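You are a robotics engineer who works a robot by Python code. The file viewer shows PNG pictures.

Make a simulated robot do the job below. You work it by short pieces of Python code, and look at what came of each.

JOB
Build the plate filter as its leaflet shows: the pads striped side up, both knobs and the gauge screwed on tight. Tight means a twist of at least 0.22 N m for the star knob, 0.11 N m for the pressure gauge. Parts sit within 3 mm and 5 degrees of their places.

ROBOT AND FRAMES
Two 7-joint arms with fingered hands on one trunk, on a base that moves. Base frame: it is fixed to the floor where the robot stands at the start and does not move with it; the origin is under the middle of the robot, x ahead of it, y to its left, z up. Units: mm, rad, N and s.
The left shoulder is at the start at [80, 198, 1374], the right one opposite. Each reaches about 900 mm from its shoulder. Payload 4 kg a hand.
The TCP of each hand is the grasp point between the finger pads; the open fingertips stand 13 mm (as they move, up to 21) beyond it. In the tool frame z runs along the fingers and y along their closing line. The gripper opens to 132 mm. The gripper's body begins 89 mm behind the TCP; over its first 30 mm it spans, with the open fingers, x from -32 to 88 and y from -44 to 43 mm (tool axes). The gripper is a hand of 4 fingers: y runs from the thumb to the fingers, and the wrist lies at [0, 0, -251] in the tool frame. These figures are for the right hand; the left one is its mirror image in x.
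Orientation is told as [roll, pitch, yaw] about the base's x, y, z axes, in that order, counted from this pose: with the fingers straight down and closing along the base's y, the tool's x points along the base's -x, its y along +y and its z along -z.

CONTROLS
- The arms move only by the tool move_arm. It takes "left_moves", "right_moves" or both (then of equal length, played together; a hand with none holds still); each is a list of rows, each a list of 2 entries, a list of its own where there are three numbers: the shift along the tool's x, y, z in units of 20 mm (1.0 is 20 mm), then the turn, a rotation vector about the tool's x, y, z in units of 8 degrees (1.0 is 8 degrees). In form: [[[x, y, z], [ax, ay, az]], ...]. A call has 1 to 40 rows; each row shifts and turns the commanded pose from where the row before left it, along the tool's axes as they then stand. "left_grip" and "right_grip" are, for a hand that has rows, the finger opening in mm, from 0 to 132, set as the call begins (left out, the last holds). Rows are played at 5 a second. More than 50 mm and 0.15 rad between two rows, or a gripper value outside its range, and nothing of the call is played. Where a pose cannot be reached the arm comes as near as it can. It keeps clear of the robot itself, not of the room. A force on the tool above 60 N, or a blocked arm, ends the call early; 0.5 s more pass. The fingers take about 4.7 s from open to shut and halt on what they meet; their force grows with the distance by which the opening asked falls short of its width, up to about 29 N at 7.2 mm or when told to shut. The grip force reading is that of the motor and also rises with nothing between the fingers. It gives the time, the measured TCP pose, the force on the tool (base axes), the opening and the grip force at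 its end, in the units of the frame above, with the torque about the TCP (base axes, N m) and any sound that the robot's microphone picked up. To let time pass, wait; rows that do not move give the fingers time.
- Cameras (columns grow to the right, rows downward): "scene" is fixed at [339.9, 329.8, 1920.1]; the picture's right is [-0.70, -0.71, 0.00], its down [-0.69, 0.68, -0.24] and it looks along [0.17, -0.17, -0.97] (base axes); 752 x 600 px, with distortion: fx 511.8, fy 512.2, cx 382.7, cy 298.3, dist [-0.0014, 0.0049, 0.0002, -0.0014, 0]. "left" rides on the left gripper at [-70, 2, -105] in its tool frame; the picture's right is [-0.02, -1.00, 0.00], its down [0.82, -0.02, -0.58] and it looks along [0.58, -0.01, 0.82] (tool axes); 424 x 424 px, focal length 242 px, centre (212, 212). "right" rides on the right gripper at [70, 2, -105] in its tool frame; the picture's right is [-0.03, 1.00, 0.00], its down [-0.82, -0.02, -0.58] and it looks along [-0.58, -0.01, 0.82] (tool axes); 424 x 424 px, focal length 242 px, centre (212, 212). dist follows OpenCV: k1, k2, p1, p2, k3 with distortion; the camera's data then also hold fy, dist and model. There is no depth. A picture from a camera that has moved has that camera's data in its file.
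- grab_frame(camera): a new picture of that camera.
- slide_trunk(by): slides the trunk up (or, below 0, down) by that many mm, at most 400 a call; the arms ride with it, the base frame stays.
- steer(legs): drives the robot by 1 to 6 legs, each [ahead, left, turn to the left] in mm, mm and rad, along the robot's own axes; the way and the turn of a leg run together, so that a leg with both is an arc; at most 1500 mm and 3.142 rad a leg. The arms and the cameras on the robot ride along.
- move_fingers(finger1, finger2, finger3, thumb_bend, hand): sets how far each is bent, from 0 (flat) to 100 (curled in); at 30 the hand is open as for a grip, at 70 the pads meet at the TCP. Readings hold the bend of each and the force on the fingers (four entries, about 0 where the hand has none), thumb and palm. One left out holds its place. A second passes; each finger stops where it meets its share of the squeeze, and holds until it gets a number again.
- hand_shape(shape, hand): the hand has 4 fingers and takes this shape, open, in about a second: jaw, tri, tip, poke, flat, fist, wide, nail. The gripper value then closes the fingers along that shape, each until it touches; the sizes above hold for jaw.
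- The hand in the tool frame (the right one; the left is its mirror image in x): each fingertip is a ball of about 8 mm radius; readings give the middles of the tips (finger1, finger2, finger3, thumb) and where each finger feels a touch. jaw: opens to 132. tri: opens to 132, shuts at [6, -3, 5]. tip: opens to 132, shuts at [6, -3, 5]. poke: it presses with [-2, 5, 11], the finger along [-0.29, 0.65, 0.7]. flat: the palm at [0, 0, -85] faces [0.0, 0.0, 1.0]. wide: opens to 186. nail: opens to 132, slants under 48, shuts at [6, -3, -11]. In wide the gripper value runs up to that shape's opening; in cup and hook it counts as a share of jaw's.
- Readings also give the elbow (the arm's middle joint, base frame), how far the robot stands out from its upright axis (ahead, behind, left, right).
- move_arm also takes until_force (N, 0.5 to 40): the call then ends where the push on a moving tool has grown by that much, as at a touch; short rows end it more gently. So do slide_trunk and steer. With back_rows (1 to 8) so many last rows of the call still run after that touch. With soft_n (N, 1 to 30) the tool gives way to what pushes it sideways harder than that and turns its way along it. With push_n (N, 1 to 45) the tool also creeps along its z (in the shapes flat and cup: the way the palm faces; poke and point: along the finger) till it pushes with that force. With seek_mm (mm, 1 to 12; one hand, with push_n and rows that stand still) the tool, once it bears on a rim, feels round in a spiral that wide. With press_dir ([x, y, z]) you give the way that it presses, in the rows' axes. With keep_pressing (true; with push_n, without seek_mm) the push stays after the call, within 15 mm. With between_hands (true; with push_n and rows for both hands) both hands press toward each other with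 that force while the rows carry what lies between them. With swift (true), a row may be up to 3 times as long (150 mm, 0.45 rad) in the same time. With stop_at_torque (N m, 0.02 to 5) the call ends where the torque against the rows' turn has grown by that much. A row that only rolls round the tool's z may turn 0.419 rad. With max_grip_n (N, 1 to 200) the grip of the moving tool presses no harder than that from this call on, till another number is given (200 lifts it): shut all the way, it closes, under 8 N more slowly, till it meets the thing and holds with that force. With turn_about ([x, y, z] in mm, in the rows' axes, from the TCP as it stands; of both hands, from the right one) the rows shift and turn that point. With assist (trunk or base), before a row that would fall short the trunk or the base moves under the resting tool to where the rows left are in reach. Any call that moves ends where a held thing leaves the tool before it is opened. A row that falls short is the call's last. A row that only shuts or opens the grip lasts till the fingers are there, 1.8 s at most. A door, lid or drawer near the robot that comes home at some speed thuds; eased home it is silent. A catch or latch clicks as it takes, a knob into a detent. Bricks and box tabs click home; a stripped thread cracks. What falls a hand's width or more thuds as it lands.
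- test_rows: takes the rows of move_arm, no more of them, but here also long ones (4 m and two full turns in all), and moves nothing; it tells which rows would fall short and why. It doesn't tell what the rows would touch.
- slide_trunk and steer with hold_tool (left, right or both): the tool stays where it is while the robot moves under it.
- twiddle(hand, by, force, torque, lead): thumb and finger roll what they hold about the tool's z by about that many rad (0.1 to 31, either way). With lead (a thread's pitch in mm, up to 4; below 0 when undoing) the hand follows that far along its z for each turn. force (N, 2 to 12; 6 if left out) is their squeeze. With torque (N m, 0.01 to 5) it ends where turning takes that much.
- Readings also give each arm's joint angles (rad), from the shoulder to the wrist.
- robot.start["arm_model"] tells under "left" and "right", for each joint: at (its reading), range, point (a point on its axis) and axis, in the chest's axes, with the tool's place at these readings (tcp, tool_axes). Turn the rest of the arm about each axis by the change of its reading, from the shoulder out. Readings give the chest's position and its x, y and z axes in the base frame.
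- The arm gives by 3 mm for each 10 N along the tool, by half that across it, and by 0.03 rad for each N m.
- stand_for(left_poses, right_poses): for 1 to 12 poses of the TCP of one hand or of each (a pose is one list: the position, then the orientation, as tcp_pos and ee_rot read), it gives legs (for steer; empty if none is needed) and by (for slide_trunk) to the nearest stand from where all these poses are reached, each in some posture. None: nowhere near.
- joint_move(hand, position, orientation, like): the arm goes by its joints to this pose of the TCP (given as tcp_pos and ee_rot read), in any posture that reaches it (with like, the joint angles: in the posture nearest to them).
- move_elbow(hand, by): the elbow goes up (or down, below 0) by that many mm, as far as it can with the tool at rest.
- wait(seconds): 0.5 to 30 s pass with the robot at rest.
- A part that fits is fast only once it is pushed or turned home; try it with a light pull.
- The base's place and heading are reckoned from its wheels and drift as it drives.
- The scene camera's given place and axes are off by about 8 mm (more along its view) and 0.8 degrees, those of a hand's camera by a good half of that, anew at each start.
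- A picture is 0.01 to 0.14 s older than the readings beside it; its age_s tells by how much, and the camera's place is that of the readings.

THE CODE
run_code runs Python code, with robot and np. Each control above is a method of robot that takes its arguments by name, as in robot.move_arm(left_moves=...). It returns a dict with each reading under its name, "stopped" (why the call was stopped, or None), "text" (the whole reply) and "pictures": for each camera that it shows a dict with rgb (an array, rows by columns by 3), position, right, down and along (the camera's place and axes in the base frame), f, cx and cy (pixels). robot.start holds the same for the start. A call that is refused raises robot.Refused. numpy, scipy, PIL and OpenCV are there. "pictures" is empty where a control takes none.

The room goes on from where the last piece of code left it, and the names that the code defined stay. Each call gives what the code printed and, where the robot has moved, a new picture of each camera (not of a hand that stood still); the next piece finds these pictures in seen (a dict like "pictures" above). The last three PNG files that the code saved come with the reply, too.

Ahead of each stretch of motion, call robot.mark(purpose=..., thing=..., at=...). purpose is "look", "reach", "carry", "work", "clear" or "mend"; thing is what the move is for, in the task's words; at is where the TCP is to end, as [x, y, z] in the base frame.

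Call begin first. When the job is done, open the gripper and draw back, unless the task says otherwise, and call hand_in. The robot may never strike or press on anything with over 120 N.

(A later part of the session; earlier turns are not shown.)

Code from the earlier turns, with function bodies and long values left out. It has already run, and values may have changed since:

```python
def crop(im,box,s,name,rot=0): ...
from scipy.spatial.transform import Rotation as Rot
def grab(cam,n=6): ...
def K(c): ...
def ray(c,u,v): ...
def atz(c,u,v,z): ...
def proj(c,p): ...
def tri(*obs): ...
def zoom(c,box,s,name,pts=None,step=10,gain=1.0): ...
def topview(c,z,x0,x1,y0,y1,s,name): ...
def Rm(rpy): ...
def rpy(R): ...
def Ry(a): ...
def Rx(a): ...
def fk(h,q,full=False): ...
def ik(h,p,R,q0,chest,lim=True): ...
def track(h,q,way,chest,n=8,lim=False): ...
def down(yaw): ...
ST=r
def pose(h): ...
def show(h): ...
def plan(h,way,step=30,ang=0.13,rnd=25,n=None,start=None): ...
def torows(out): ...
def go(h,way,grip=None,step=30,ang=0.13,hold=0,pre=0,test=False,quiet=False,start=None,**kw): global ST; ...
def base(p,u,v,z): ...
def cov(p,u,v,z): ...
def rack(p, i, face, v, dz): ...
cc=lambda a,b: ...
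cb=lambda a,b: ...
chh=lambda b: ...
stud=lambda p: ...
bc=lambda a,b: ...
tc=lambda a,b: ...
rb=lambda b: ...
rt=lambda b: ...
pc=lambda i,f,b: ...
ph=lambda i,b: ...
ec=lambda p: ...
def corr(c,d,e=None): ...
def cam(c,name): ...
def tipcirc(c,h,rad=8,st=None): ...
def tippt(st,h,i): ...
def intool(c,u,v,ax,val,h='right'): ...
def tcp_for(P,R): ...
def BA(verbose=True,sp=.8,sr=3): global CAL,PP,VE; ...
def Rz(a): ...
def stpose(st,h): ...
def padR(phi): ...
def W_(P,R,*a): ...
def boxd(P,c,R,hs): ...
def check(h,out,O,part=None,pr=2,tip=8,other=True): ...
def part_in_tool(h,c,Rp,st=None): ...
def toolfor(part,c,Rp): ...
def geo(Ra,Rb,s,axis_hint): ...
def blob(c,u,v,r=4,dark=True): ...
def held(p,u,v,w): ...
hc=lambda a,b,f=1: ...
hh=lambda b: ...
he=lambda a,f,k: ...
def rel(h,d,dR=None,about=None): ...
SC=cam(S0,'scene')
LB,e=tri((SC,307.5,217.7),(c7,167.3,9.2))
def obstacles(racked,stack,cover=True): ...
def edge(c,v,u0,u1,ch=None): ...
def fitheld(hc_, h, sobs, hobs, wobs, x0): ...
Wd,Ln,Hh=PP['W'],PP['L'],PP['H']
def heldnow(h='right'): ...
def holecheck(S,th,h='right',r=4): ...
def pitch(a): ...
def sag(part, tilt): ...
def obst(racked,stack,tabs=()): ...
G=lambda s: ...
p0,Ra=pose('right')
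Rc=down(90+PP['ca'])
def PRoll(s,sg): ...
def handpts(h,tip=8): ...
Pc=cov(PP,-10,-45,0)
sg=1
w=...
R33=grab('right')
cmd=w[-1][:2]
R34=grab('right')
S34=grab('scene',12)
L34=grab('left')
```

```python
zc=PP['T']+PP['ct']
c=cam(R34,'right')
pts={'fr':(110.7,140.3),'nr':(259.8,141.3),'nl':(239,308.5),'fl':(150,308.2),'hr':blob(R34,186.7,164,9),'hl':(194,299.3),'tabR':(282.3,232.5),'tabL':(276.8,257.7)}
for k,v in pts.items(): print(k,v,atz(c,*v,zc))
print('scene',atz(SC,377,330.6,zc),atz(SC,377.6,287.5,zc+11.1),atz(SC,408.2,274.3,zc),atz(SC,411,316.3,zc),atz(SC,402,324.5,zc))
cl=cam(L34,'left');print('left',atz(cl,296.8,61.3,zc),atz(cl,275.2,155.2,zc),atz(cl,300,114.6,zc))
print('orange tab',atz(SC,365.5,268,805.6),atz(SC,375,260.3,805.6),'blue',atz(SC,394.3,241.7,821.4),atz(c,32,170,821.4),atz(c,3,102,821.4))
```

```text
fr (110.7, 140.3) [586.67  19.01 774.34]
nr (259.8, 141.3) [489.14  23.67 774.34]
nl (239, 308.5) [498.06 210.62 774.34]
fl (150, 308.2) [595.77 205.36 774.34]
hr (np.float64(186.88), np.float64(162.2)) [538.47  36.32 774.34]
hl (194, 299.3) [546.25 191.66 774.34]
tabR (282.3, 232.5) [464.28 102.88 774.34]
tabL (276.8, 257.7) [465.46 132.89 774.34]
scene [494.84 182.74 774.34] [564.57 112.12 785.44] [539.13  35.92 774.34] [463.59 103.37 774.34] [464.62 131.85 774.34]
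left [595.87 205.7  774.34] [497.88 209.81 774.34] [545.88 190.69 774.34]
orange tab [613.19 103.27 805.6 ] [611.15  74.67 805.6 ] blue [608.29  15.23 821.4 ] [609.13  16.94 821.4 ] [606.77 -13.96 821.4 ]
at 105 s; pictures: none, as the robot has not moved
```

```python
PP0=dict(PP)
PP.update(cx=542.4,cy=114.2,ca=-2.75)
Rc=down(90+PP['ca']);Pc=cov(PP,-13,-46,0)
w=[W_(Pc+[-4,-20,40],Rc,8),W_(Pc+[-.7,-14,24],Rc,6),W_(Pc+[-.4,-8,14],Rc,5),W_(Pc+[0,0,9.5],Rc,5)]
O=obst([],825.2,[(46,800),(-46,815.5)])
check('right',plan('right',w),{k:v for k,v in O.items() if k not in('cover','table')},tip=74)
check('right',plan('right',w),{k:v for k,v in O.items() if k in('cover',)},tip=74)
```

```text
0 [521.  38. 827.]  hand:stab-46 7 [-0.56 -0.54  1.18  1.15  2.33  2.26 -0.23] 0.0
1 [522.  42. 821.]  hand:stab-46 7 [-0.56 -0.52  1.15  1.15  2.34  2.23 -0.2 ] 0.0
2 [522.  45. 814.]  hand:stab-46 9 [-0.57 -0.5   1.13  1.14  2.36  2.21 -0.18] 0.0
3 [523.  48. 808.]  hand:stab-46 10 [-0.58 -0.48  1.1   1.13  2.37  2.19 -0.15] 0.0
4 [524.  50. 802.]  hand:stab46 9 [-0.58 -0.47  1.08  1.13  2.38  2.17 -0.13] 0.0
5 [525.  52. 797.]  hand:stab46 7 [-0.58 -0.45  1.07  1.12  2.4   2.15 -0.12] 0.0
6 [526.  54. 792.]  hand:stab46 6 [-0.59 -0.44  1.05  1.11  2.41  2.13 -0.1 ] 0.0
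7 [527.  56. 788.]  hand:stab46 5 [-0.59 -0.43  1.03  1.1   2.42  2.12 -0.09] 0.0
8 [527.  59. 784.]  hand:stab46 4 [-0.6  -0.41  1.02  1.1   2.42  2.1  -0.08] 0.0
9 [527.  61. 780.]  hand:stab46 4 [-0.6  -0.4   1.01  1.09  2.43  2.09 -0.06] 0.0
10 [527.  65. 778.]  hand:stab46 4 [-0.61 -0.39  0.99  1.08  2.44  2.08 -0.05] 0.0
11 [527.  69. 776.]  hand:stab46 5 [-0.62 -0.38  0.98  1.07  2.44  2.07 -0.04] 0.0
0 [521.  38. 827.]  hand:cover 39 [-0.56 -0.54  1.18  1.15  2.33  2.26 -0.23] 0.0
1 [522.  42. 821.]  hand:cover 33 [-0.56 -0.52  1.15  1.15  2.34  2.23 -0.2 ] 0.0
2 [522.  45. 814.]  hand:cover 27 [-0.57 -0.5   1.13  1.14  2.36  2.21 -0.18] 0.0
3 [523.  48. 808.]  hand:cover 21 [-0.58 -0.48  1.1   1.13  2.37  2.19 -0.15] 0.0
4 [524.  50. 802.]  hand:cover 16 [-0.58 -0.47  1.08  1.13  2.38  2.17 -0.13] 0.0
5 [525.  52. 797.]  hand:cover 12 [-0.58 -0.45  1.07  1.12  2.4   2.15 -0.12] 0.0
6 [526.  54. 792.]  hand:cover 8 [-0.59 -0.44  1.05  1.11  2.41  2.13 -0.1 ] 0.0
7 [527.  56. 788.]  hand:cover 5 [-0.59 -0.43  1.03  1.1   2.42  2.12 -0.09] 0.0
8 [527.  59. 784.]  hand:cover 4 [-0.6  -0.41  1.02  1.1   2.42  2.1  -0.08] 0.0
9 [527.  61. 780.]  hand:cover 3 [-0.6  -0.4   1.01  1.09  2.43  2.09 -0.06] 0.0
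10 [527.  65. 778.]  hand:cover 2 [-0.61 -0.39  0.99  1.08  2.44  2.08 -0.05] 0.0
11 [527.  69. 776.]  hand:cover 2 [-0.62 -0.38  0.98  1.07  2.44  2.07 -0.04] 0.0
at 105 s; pictures: none, as the robot has not moved
```

```python
robot.mark(purpose='reach',thing='cover plate',at=w[-1][0].tolist())
go('right',w,grip=132,until_force=3)
R35=grab('right');ST35=ST
zoom(R35,(0,0,424,424),3,'a.png',step=20,gain=1.3,pts=proj(cam(R35,'right'),[cc(a,b)(PP) for a in(1,-1) for b in(1,-1)]+[chh(1)(PP),chh(-1)(PP),stud(PP)]))
```

```text
t 107.7 stopped: None
right pos [526.8, 69.2, 775.6] rot [-0.002, 0.003, 1.522] F [0.6, -0.2, -0.6] T [-0.03, -0.01, 0.0] gap 131.7 gf 0.0 [0.0, 0.0, 0.1, 0.0, 0.1, 0.1]
 q [-0.625, -0.38, 0.983, 1.087, 2.429, 2.082, -0.033] elbow [275.4, -108.4, 1026.8] chest [146.6, 51.2, 1302.3] tips [[18.0, 74.2, 5.4], [-17.6, 74.0, 4.1], [-17.7, -73.8, 5.1], [18.2, -74.2, 4.5]]
  > right joints allow a turn about the tool's z of: [3.142, -3.142]
at 108 s; pictures: scene, right, a.png
```

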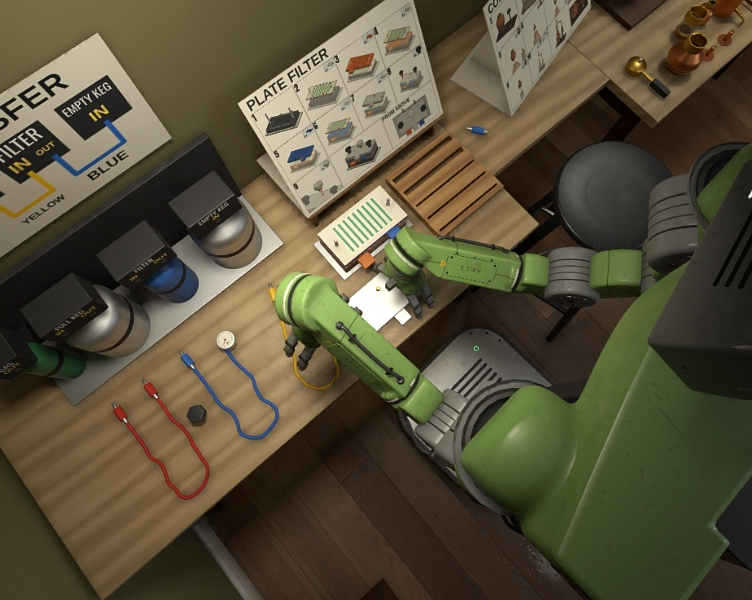

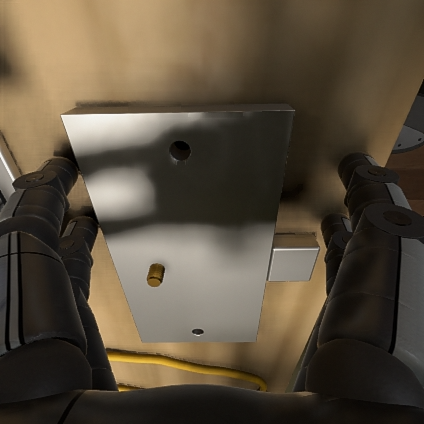

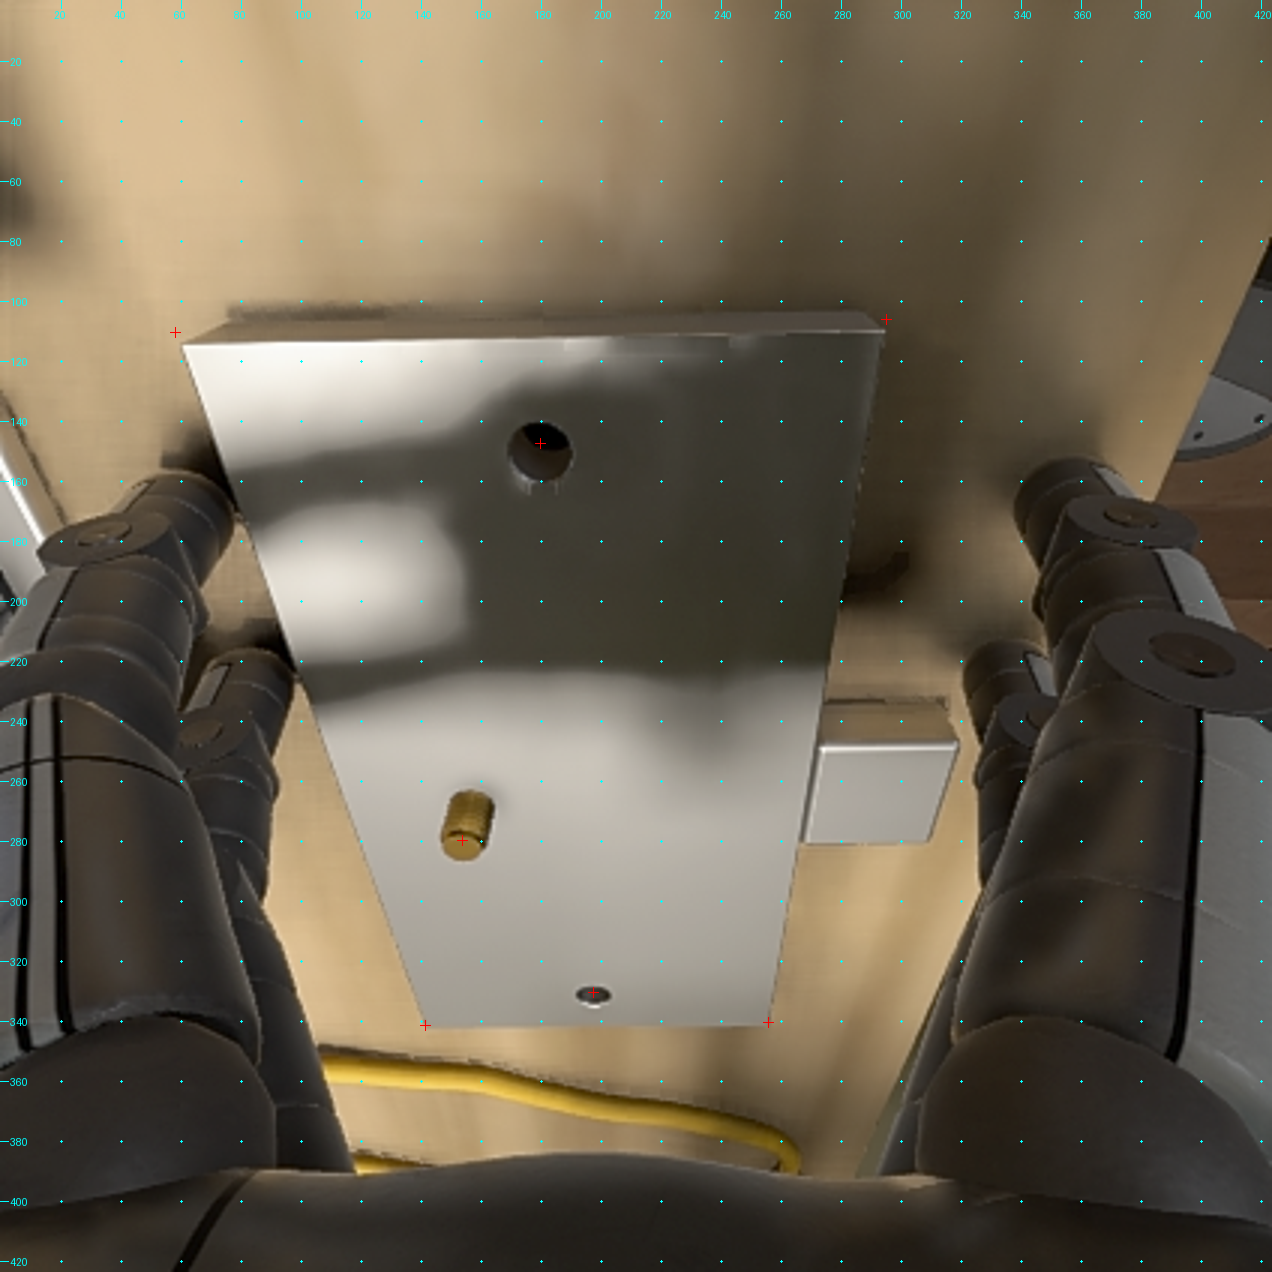

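```python
go('right',[rel('right',[4,0,-1.2])],step=1.5,grip=0,hold=8)
R36=grab('right');ST36=ST
zoom(R36,(0,0,424,424),3,'a.png',step=20,gain=1.3)
```

```text
t 110.4 stopped: None
right pos [531.5, 68.9, 774.4] rot [0.001, 0.003, 1.521] F [-1.2, -0.2, 1.2] T [0.04, 0.1, 0.06] gap 98.8 gf 25.8 [2.4, 2.3, 0.6, 0.0, 1.8, 0.1]
 q [-0.62, -0.363, 0.983, 1.052, 2.443, 2.059, -0.028] elbow [279.8, -107.4, 1029.9] chest [146.8, 51.4, 1304.3] tips [[18.4, 48.6, 5.2], [-17.2, 48.5, 4.8], [-17.6, -65.1, 4.9], [17.9, -64.4, 6.2]]
  > right_mean force: [-0.22, 0.13, 0.48]
  > right_touch: [[17.1, 46.7, 9.8], [-18.8, 45.8, 8.3], [-18.6, -57.9, 4.6], [18.7, -58.1, 0.9]]
  > right joints allow a turn about the tool's z of: [3.142, -3.142]
at 110 s; pictures: scene, right, a.png
```

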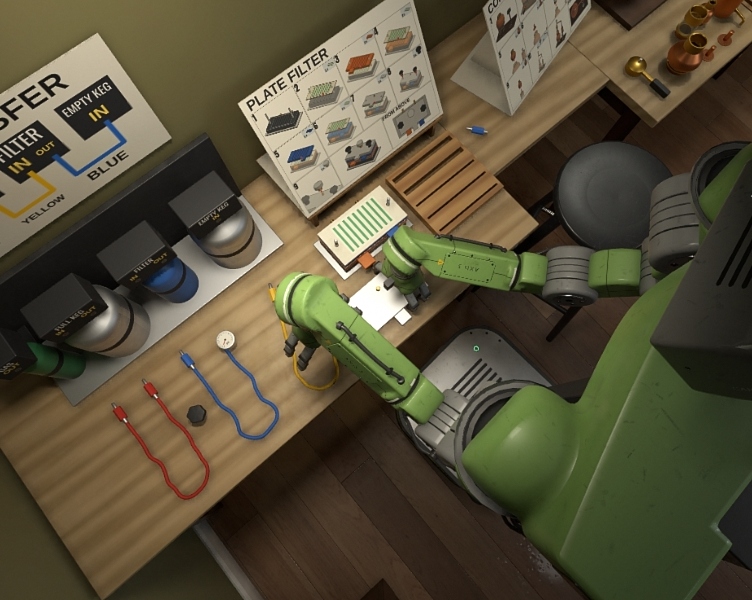

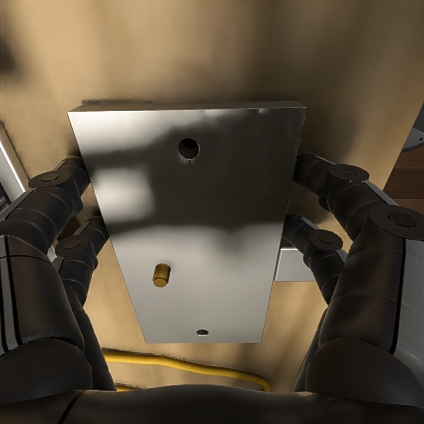

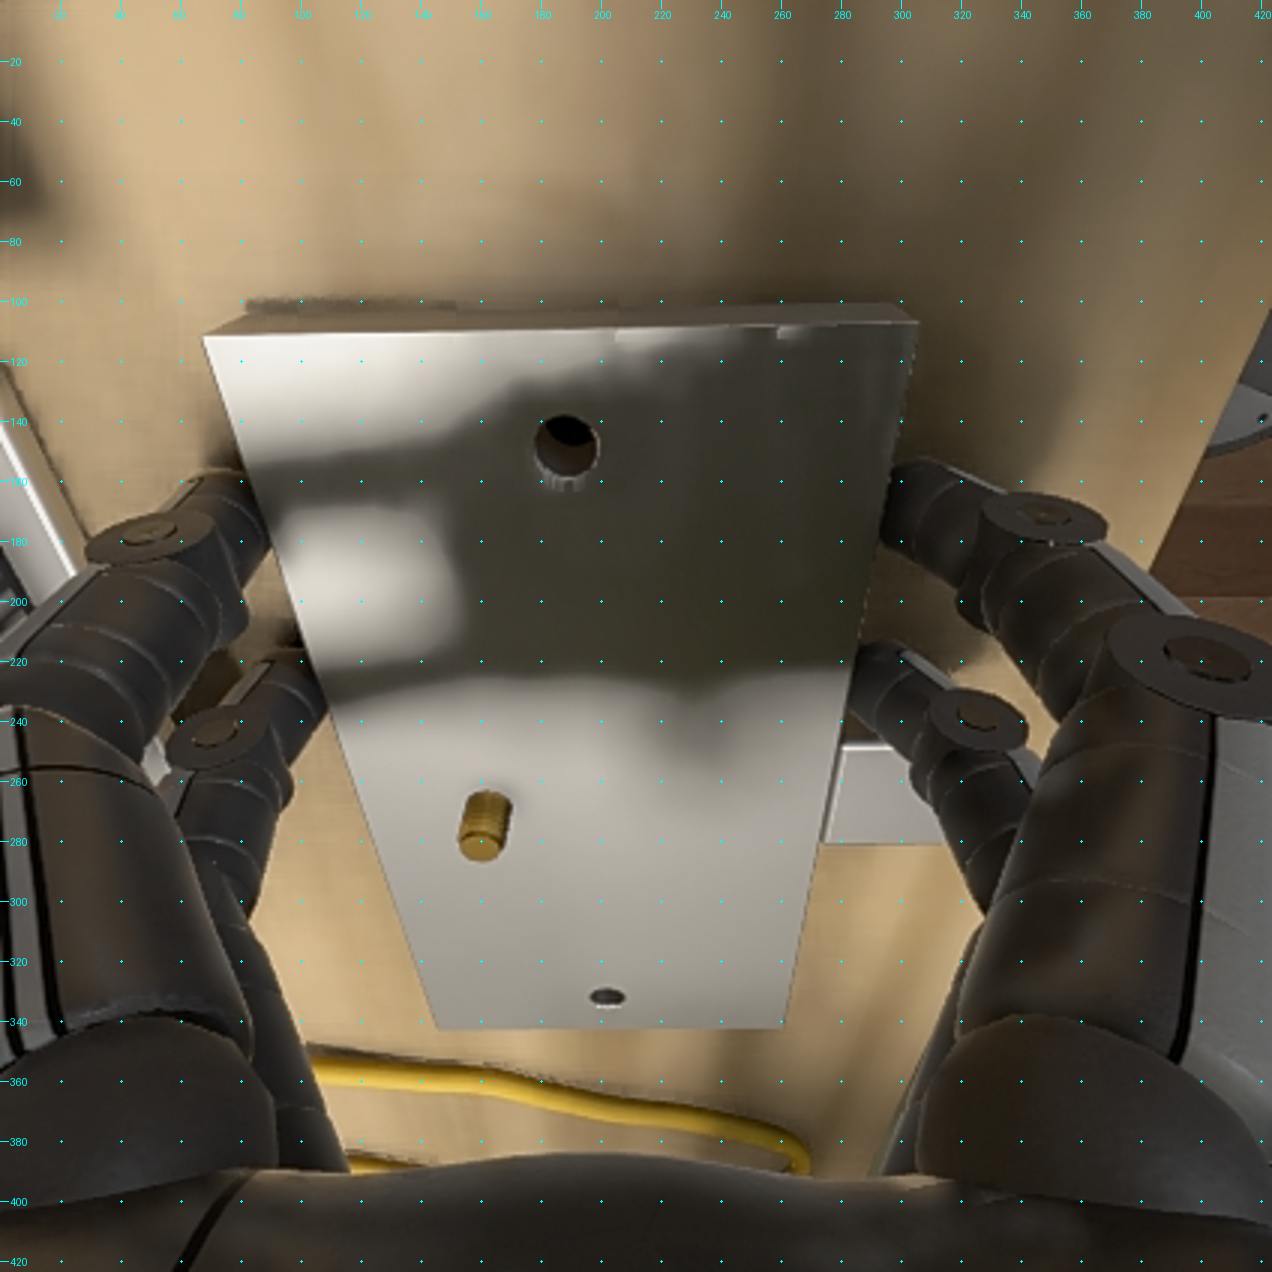

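```python
ST=robot.wait(seconds=0.5);show('right')
R36=grab('right');ST36=ST
part=part_in_tool('right',cov(PP,0,0,6.65),Rz(PP['ca']));print(part)
pe,Re=toolfor(part,base(PP,0,0,879),Rz(PP['ba']))
p0,Ra=pose('right')
w=[(p0+[-8,-8,25],Ra,12),(p0+[-8,-25,80],Ra,22),((565,25,897),Re),((650,0,900),Re),(pe,Re,12)]
O=obst([],825.2,[(46,800),(-46,815.5)]);O.pop('cover');O.pop('stud');O.pop('table')
check('right',plan('right',w),O,part,pr=6.6,tip=63)
go('right',w,test=True)
```

```text
t 110.9 stopped: None
right pos [531.6, 68.8, 774.7] rot [-0.001, 0.001, 1.523] F [2.1, -1.3, 1.2] T [0.02, 0.01, -0.04] gap 92.0 gf 29.2 [28.7, 27.5, 26.2, 0.0, 31.1, 0.0]
 q [-0.618, -0.365, 0.981, 1.054, 2.447, 2.056, -0.028] elbow [279.0, -111.3, 1028.9] chest [147.3, 51.2, 1304.3] tips [[18.3, 48.1, 5.3], [-17.6, 48.4, 4.8], [-17.8, -60.8, 6.6], [18.9, -61.1, 4.6]]
  > right_mean force: [0.16, -0.74, 1.02]
  > right_touch: [[18.1, 44.4, 6.9], [-18.1, 44.2, 5.4], [-18.6, -57.6, 7.2], [19.0, -56.5, 1.2]]
(array([-45.87,  -8.61,   6.98]), array([[ 0., -1.,  0.],
       [-1., -0., -0.],
       [ 0., -0., -1.]]))
0 [532.  69. 775.]  hand:stab46 6 part:stab46 28 [-0.61 -0.37  0.98  1.05  2.45  2.06 -0.03] 0.0
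1 [528.  65. 785.]  hand:stab46 8 part:stab46 23 [-0.61 -0.4   1.02  1.08  2.43  2.1  -0.06] 0.0
2 [525.  62. 797.]  hand:stab46 12 part:stab46 22 [-0.61 -0.43  1.06  1.1   2.4   2.14 -0.08] 0.0
3 [524.  57. 813.]  hand:stab46 17 part:stab-46 21 [-0.6  -0.47  1.12  1.11  2.37  2.19 -0.13] 0.0
4 [524.  51. 833.]  hand:stab-46 21 part:stab-46 21 [-0.58 -0.51  1.19  1.12  2.33  2.26 -0.18] 0.0
5 [527.  44. 853.]  hand:stab-46 26 part:stab-46 28 [-0.56 -0.54  1.26  1.12  2.28  2.33 -0.25] 0.0
6 [542.  36. 873.]  hand:stab-46 39 part:stab-46 39 [-0.52 -0.52  1.32  1.07  2.24  2.39 -0.32] 0.0
7 [562.  27. 891.]  hand:stack 54 part:stack 54 [-0.48 -0.47  1.37  1.    2.21  2.43 -0.4 ] 0.0
8 [587.  19. 898.]  hand:rod-1 48 part:rod1 44 [-0.43 -0.39  1.36  0.92  2.2   2.44 -0.44] 0.0
9 [615.  10. 899.]  hand:rod-1 35 part:rod1 29 [-0.38 -0.27  1.32  0.84  2.22  2.42 -0.47] 0.0
10 [641.   3. 899.]  hand:rod-1 34 part:rod-1 28 [-0.34 -0.16  1.26  0.78  2.24  2.39 -0.49] 0.0
11 [657.  -2. 896.]  hand:rod-1 39 part:rod-1 25 [-0.32 -0.09  1.2   0.74  2.26  2.36 -0.49] 0.0
12 [668.  -4. 891.]  hand:rod-1 42 part:rod-1 20 [-0.31 -0.04  1.16  0.72  2.28  2.33 -0.48] 0.0
13 [678.  -6. 886.]  hand:leaflet 36 part:rod1 14 [-0.3   0.01  1.11  0.7   2.3   2.3  -0.47] 0.0
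13 every row is in reach
right fingertips at the last pose, as now bent (base frame): [[628.0, -22.0, 880.0], [630.0, 14.0, 880.0], [739.0, 7.0, 879.0], [737.0, -30.0, 880.0]]
at 111 s; pictures: scene, right
```

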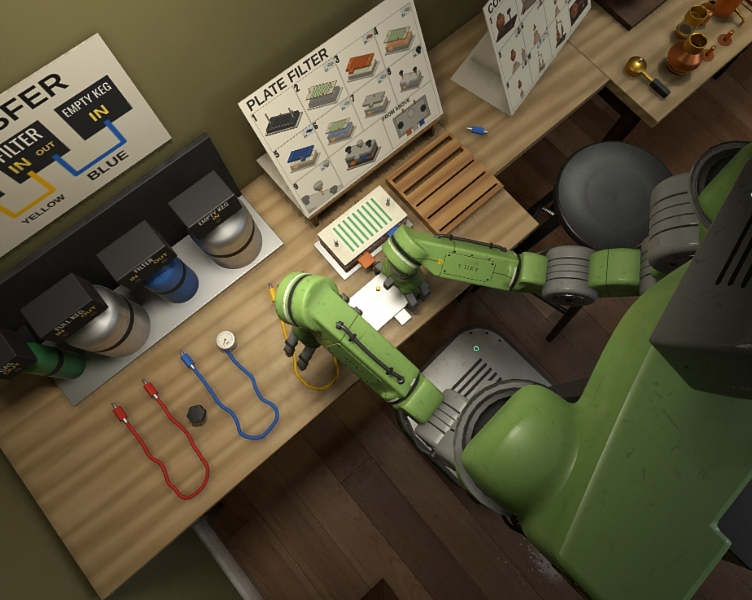

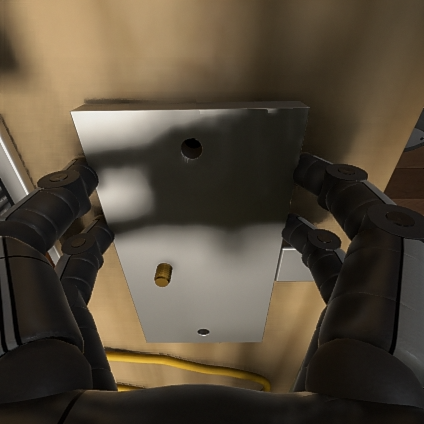

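```python
part=(np.array([-46.5,-6.6,7.5]),part[1])
pe,Re=toolfor(part,base(PP,0,0,880),Rz(PP['ba']))
w=[(p0+[-2,-2,10],Ra,6),(p0+[-7,-10,32],Ra,13),(p0+[-5,-25,80],Ra,22),((565,25,897),Re),((650,0,902),Re),(pe,Re,12)]
robot.mark(purpose='carry',thing='cover plate',at=(pe+[0,0,-48]).tolist())
go('right',w,step=24,hold=1)
R37=grab('right');S37=grab('scene',12);ST37=ST
zoom(R37,(0,0,424,424),3,'a.png',step=20,gain=1.3)
zoom(S37,(300,150,440,290),8,'b.png')
```

```text
t 114.4 stopped: None
right pos [679.1, -8.6, 886.6] rot [0.0, 0.01, 1.506] F [-0.7, -0.3, -6.5] T [-0.33, 0.03, 0.0] gap 91.6 gf 29.0 [27.5, 28.3, 25.0, 0.1, 30.6, 0.0]
 q [-0.304, 0.016, 1.101, 0.717, 2.276, 2.323, -0.492] elbow [388.2, -97.6, 1093.6] chest [148.0, 50.9, 1304.0] tips [[18.3, 48.1, 5.3], [-17.6, 48.4, 4.8], [-17.8, -60.8, 6.6], [17.3, -61.3, 4.9]]
  > right_touch: [[18.6, 43.7, 4.9], [-17.6, 44.3, 4.4], [-17.6, -55.7, 6.3], [17.7, -55.4, 0.4]]
  > right joints allow a turn about the tool's z of: [3.84, -2.618]
at 114 s; pictures: scene, right, a.png, b.png
```

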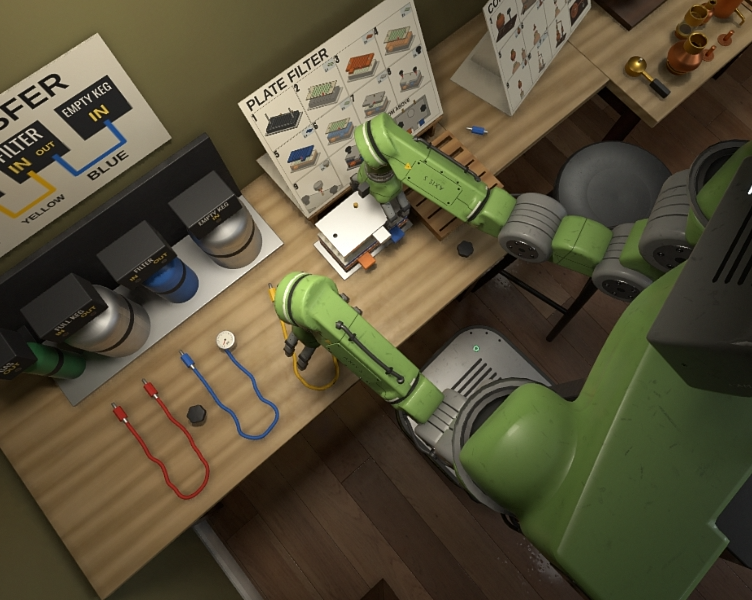

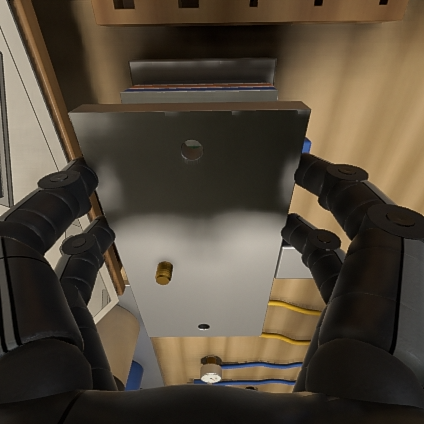

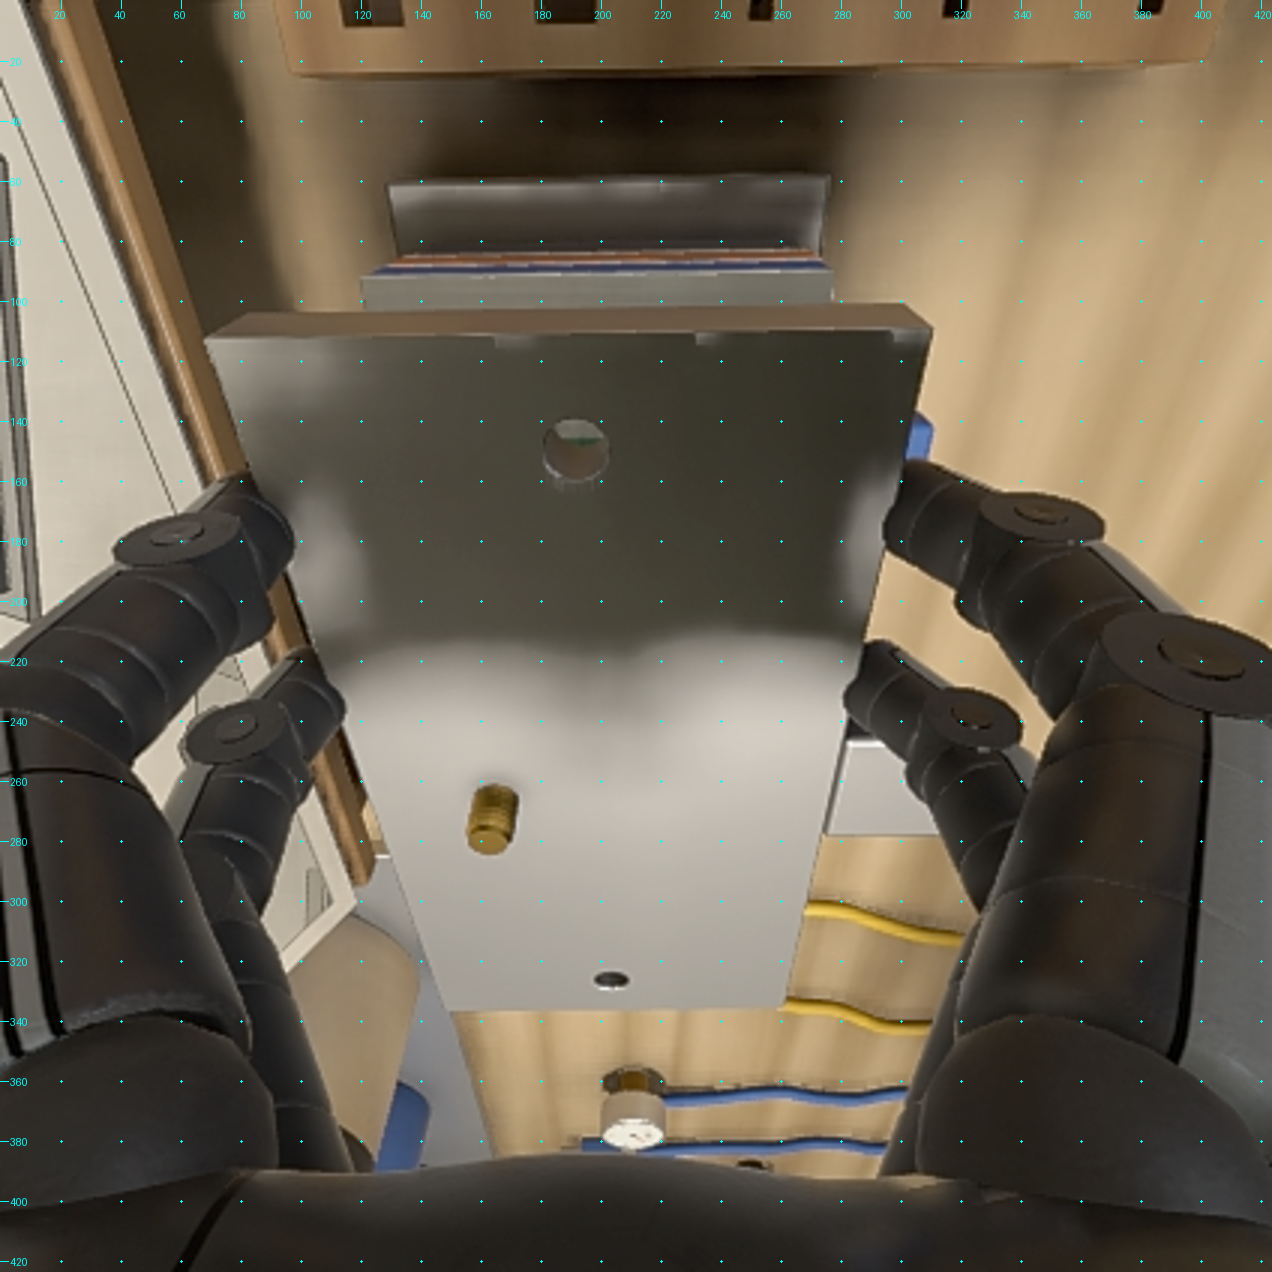

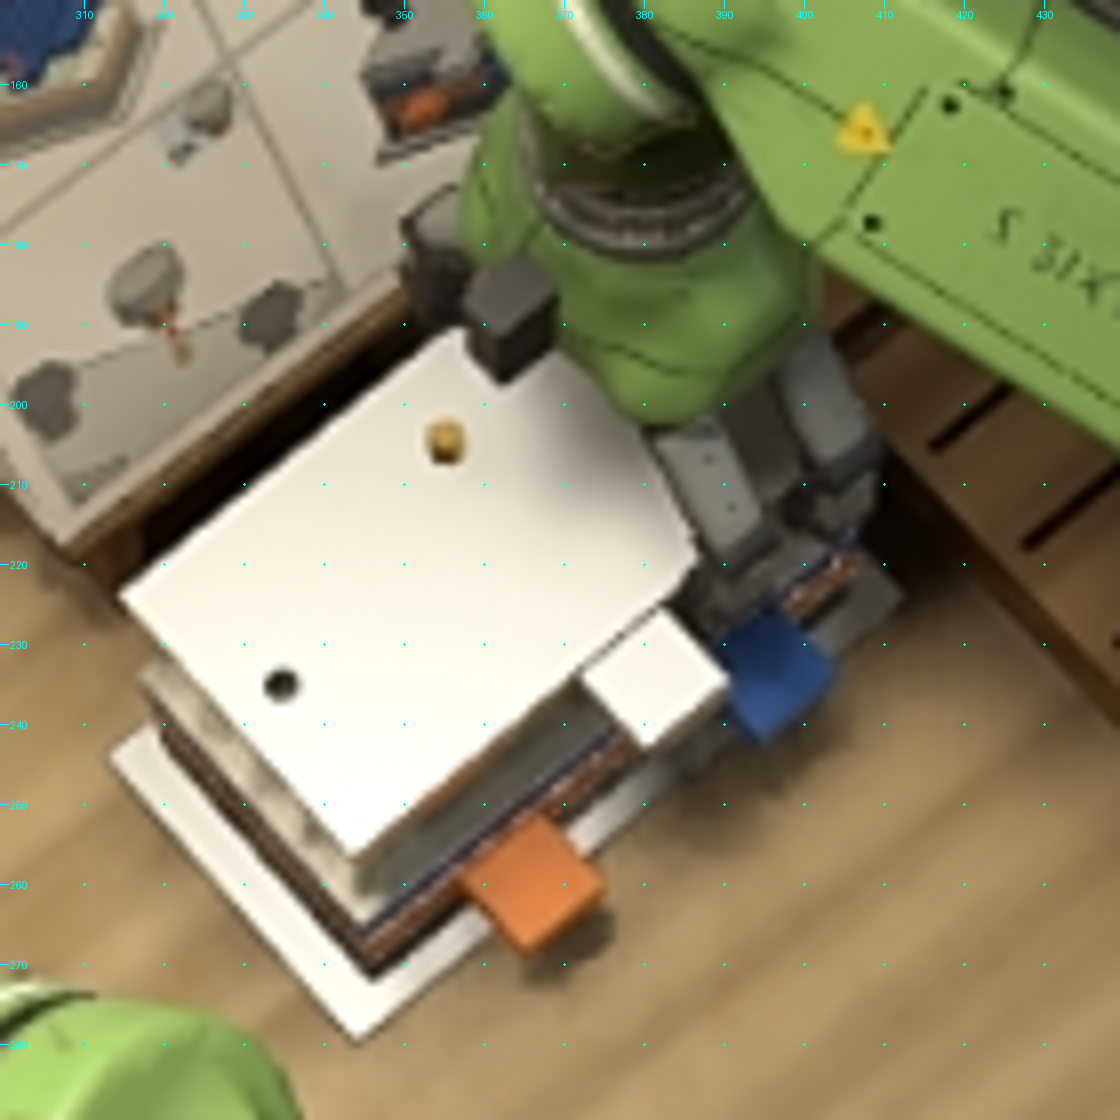

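```python
h2=PP['ct']/2
bl=blob(S37,334.7,235)
t,Rp=fitheld(R37,'right',[((0,Hh,h2),*bl,.15),((Wd,Ln,h2),314.1,223.9,.3),((-Wd,Ln,h2),343.5,256.2,.3),((PP['sx'],0,h2+11.1),355.1,203.9,.3)],
 [((Wd,-Ln,h2),68.5,112.7,.6),((-Wd,-Ln,h2),310.5,109,.6),((Wd,-Ln,-h2),82.3,103.7,.6),((-Wd,-Ln,-h2),301.3,100.7,.6),((0,-Hh,h2),191.4,149.2,.5),((0,Hh,h2),203.3,326.2,.4),((Wd,Ln,h2),149.3,336.6,.5),((-Wd,Ln,h2),260.7,335.7,.5),((PP['sx'],0,h2+11.1),162.7,279.3,.5)],
 [(base(PP,Wd,-Ln,825.2),120.3,92,1.5),(base(PP,-Wd,-Ln,825.2),277.3,89.5,1.5),(tc(1,-1)(PP),128.7,60.8,.8),(tc(-1,-1)(PP),276.3,58,.8),(LB,118.3,300,.6)],[689,39,880,-2,0,-4])
part=part_in_tool('right',t,Rp);print(part)
for b in(1,-1): print(t+Rp@[0,b*Hh,-h2]-rt(b)(PP))
```

```text
pose [690.47  36.76 878.26  -2.57   0.25  -3.58] sd [0.24 0.2  0.5  0.16 0.3  0.12] view [ 0.19 -0.91 -0.39  1.71  0.14 -2.87] maxres 1.7
offset from rods [ 1.01 -2.06] yaw 0.23
(array([-46.08,  -8.41,   7.88]), array([[-0.  , -1.  , -0.03],
       [-1.  ,  0.  , -0.  ],
       [ 0.  ,  0.03, -1.  ]]))
[ 0.63 -2.41  9.94]
[ 1.29 -2.3  16.91]
at 114 s; pictures: none, as the robot has not moved
```

```python
dR=Rz(PP['ba'])@Rp.T
go('right',[rel('right',[-1.0,2.1,-9],dR,t)],step=3.5,hold=1)
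R38=grab('right');S38=grab('scene',12);ST38=ST
t,Rp=heldnow();print(t,Rot.from_matrix(Rp).as_euler('xyz',degrees=True))
cp=[(Wd,-Ln,h2),(-Wd,-Ln,h2),(0,-Hh,h2),(0,Hh,h2),(Wd,Ln,h2),(-Wd,Ln,h2),(PP['sx'],0,h2+11.1)]
zoom(R38,(40,20,340,360),4,'a.png',step=20,gain=1.4)
zoom(S38,(305,180,405,280),10,'b.png',pts=proj(SC,[base(PP,q[0],q[1],t[2]+q[2]) for q in cp]))
print(blob(S38,334.5,237),proj(SC,base(PP,0,Hh,t[2]+h2)))
```

```text
t 115.7 stopped: None
right pos [678.6, -4.5, 874.9] rot [-0.006, -0.041, 1.499] F [1.2, -0.5, -7.3] T [-0.34, 0.06, 0.0] gap 90.6 gf 29.1 [27.7, 28.1, 24.5, 0.0, 31.1, 0.1]
 q [-0.288, -0.005, 1.063, 0.77, 2.354, 2.272, -0.456] elbow [378.6, -102.3, 1084.5] chest [148.0, 50.9, 1304.0] tips [[18.3, 48.1, 5.3], [-17.6, 48.4, 4.8], [-17.8, -60.8, 6.6], [19.4, -60.8, 4.9]]
  > right_touch: [[17.0, 44.2, 5.3], [-17.6, 43.6, 5.2], [-17.8, -55.4, 5.6], [18.8, -56.8, 0.8]]
  > right joints allow a turn about the tool's z of: [3.665, -2.618]
[690.36  41.14 868.97] [ 0.35 -0.1  -3.98]
(np.float64(334.02), np.float64(237.32)) [334.57 236.87]
at 116 s; pictures: scene, right, a.png, b.png
```

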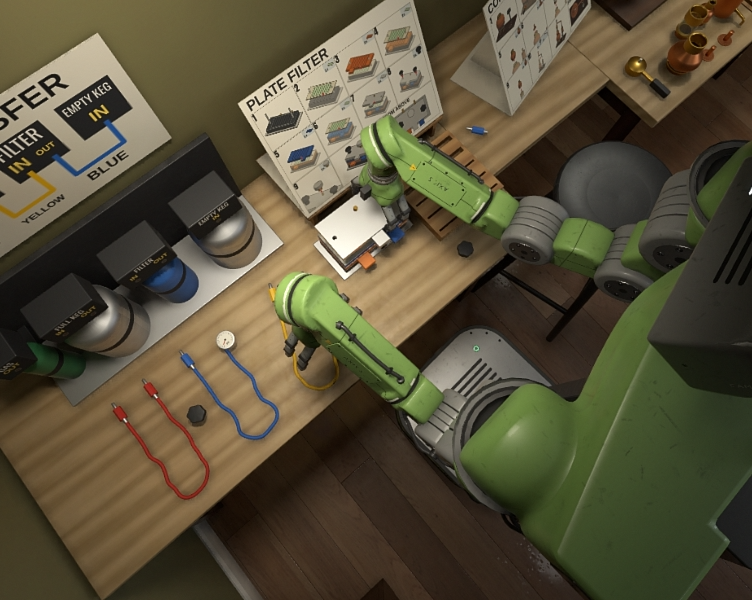

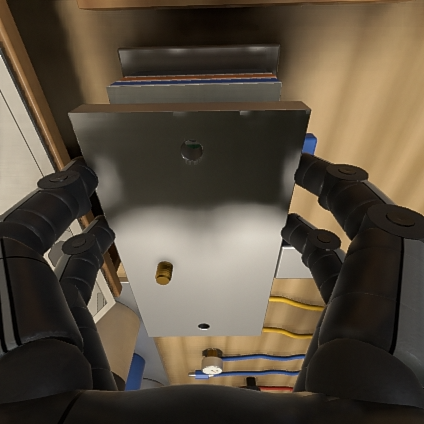

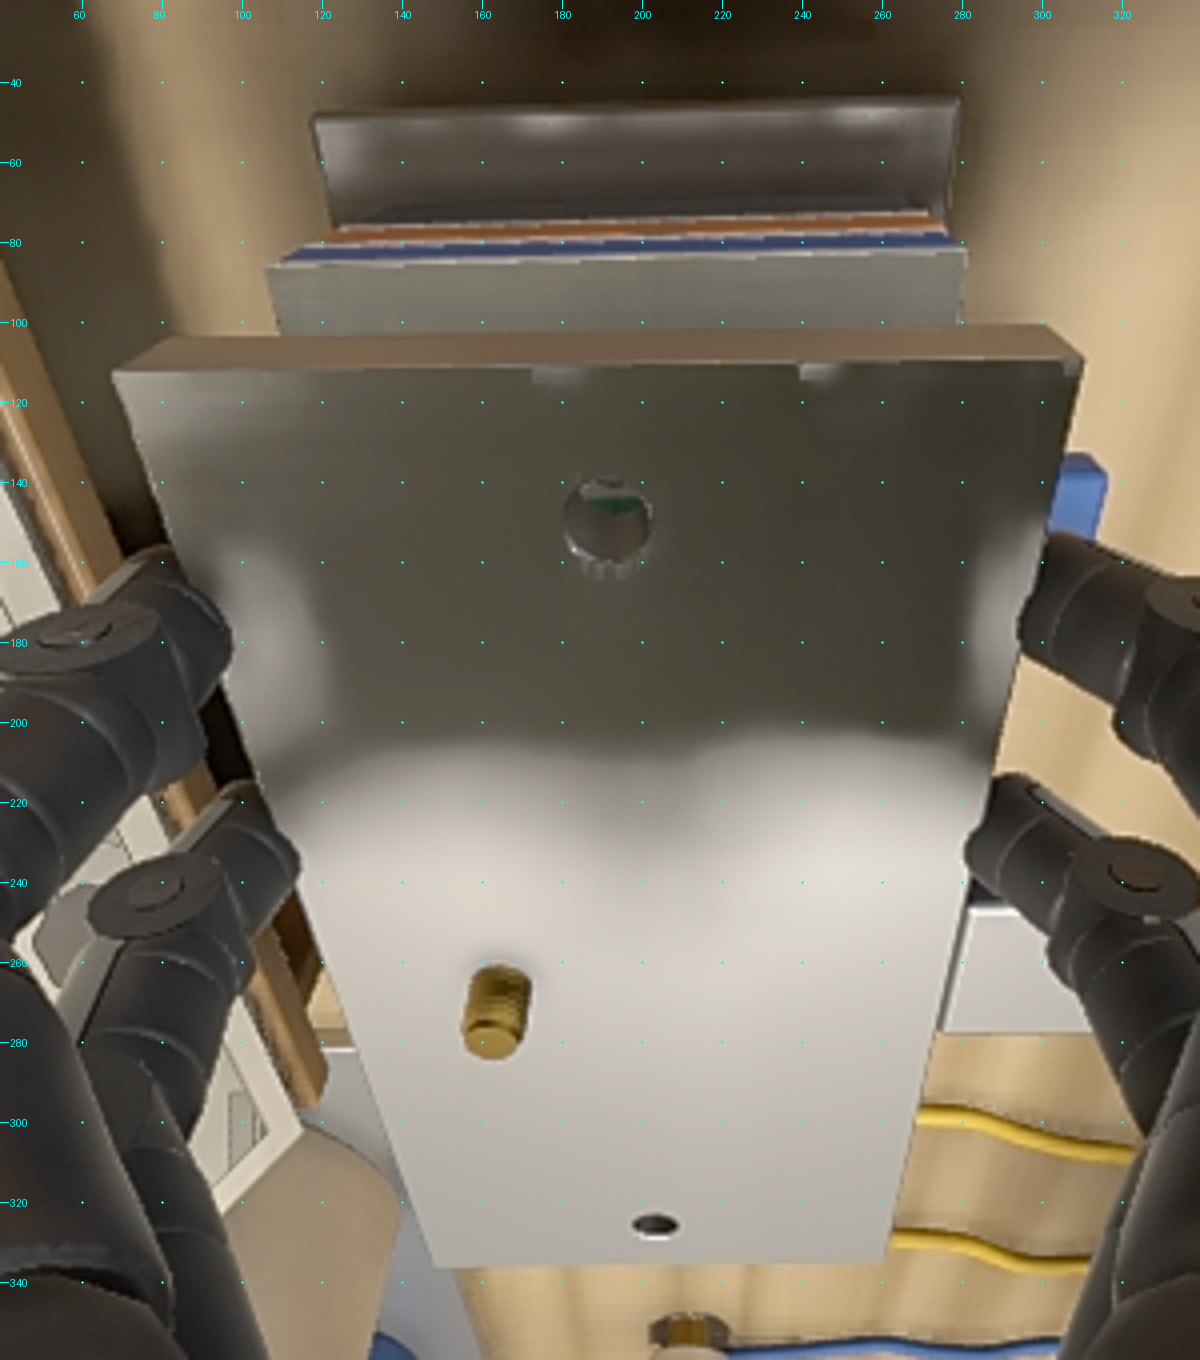

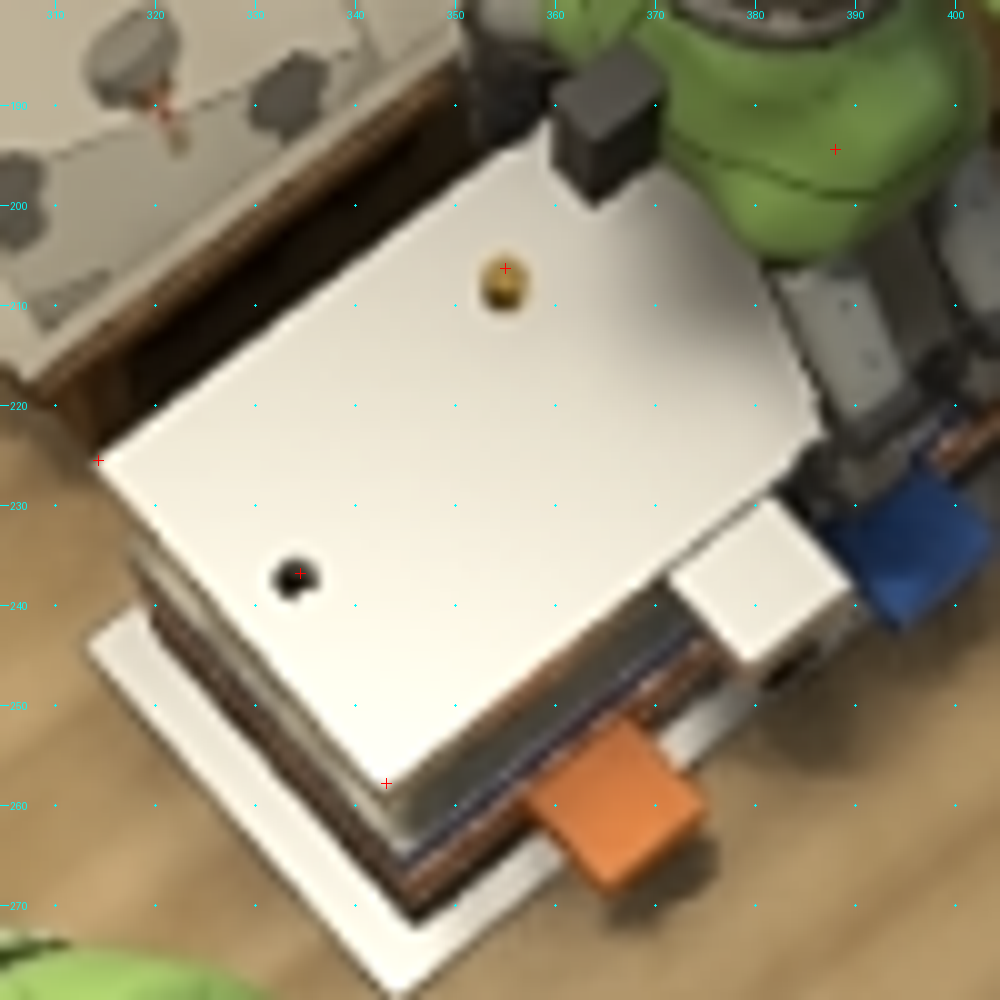

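```python
t,Rp=fitheld(R38,'right',[((0,Hh,h2),334.02,237.32,.15),((Wd,Ln,h2),313.5,225.7,.3),((-Wd,Ln,h2),342.9,258.4,.3),((PP['sx'],0,h2+11.1),354.9,207.0,.3)],
 [((Wd,-Ln,h2),67.7,112.5,.6),((-Wd,-Ln,h2),310.5,109,.6),((Wd,-Ln,-h2),82,103.7,.6),((-Wd,-Ln,-h2),301,100.5,.6),((0,-Hh,h2),191.4,149.3,.5),((0,Hh,h2),203.3,325.7,.4),((Wd,Ln,h2),148.3,336.3,.5),((-Wd,Ln,h2),260.7,335.5,.5),((PP['sx'],0,h2+11.1),162.5,279.3,.5)],
 [(base(PP,Wd,-Ln,825.2),105.8,86.7,1.5),(base(PP,-Wd,-Ln,825.2),281.3,82.2,1.5),(tc(1,-1)(PP),117.3,48,.8),(tc(-1,-1)(PP),279.5,43.7,.8),(LB,115.5,301.7,.6)],[689,39,870,0,0,-4])
for b in(1,-1): print(t+Rp@[0,b*Hh,-h2]-rt(b)(PP))
```

```text
pose [689.08  40.42 868.42   0.24  -0.21  -4.2 ] sd [0.23 0.2  0.47 0.16 0.3  0.12] view [-0.83 -1.49 -1.33  1.08 -1.16 -3.82] maxres 1.5
offset from rods [-0.38  1.6 ] yaw -0.39
[0.18 1.59 3.91]
[-0.88  1.67  3.24]
at 116 s; pictures: none, as the robot has not moved
```

```python
dR=Rz(.33)
go('right',[rel('right',[0.2,-1.6,-0.5],dR,t)+(1.0,),rel('right',[0.1,-1.6,-10],dR,t)+(3,),rel('right',[0.1,-1.6,-38],dR,t)+(5,)],until_force=4)
R39=grab('right');S39=grab('scene',12);ST39=ST
t,Rp=heldnow();print(t,Rot.from_matrix(Rp).as_euler('xyz',degrees=True))
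zoom(S39,(305,180,405,280),8,'b.png',pts=proj(SC,[base(PP,q[0],q[1],831.85+q[2]) for q in cp]))
```

```text
t 118.2 stopped: stopped in row 10 (right hand): the force on the tool changed by as much as was asked; the commanded pose now lies on the row's line, as far along as the tool got
right pos [678.8, -6.7, 852.9] rot [-0.004, -0.042, 1.507] F [-0.9, 0.3, -7.0] T [-0.36, 0.04, 0.01] gap 90.5 gf 28.9 [27.6, 27.9, 24.4, 0.0, 31.3, 0.0]
 q [-0.283, 0.009, 0.997, 0.778, 2.402, 2.204, -0.426] elbow [380.8, -102.5, 1076.0] chest [147.9, 50.9, 1304.0] tips [[18.3, 48.1, 5.3], [-17.6, 48.4, 4.8], [-17.8, -60.8, 6.6], [19.4, -60.8, 4.9]]
  > right_touch: [[17.6, 43.9, 4.7], [-18.0, 44.8, 5.4], [-17.8, -56.4, 6.1], [19.2, -56.5, 0.6]]
  > right joints allow a turn about the tool's z of: [3.665, -2.793]
  > stopped in row 10 (right hand): the force on the tool changed by as much as was asked; the commanded pose now lies on the row's line, as far along as the tool got
[690.18  39.04 847.  ] [ 0.41  0.01 -3.52]
at 118 s; pictures: scene, right, b.png
```

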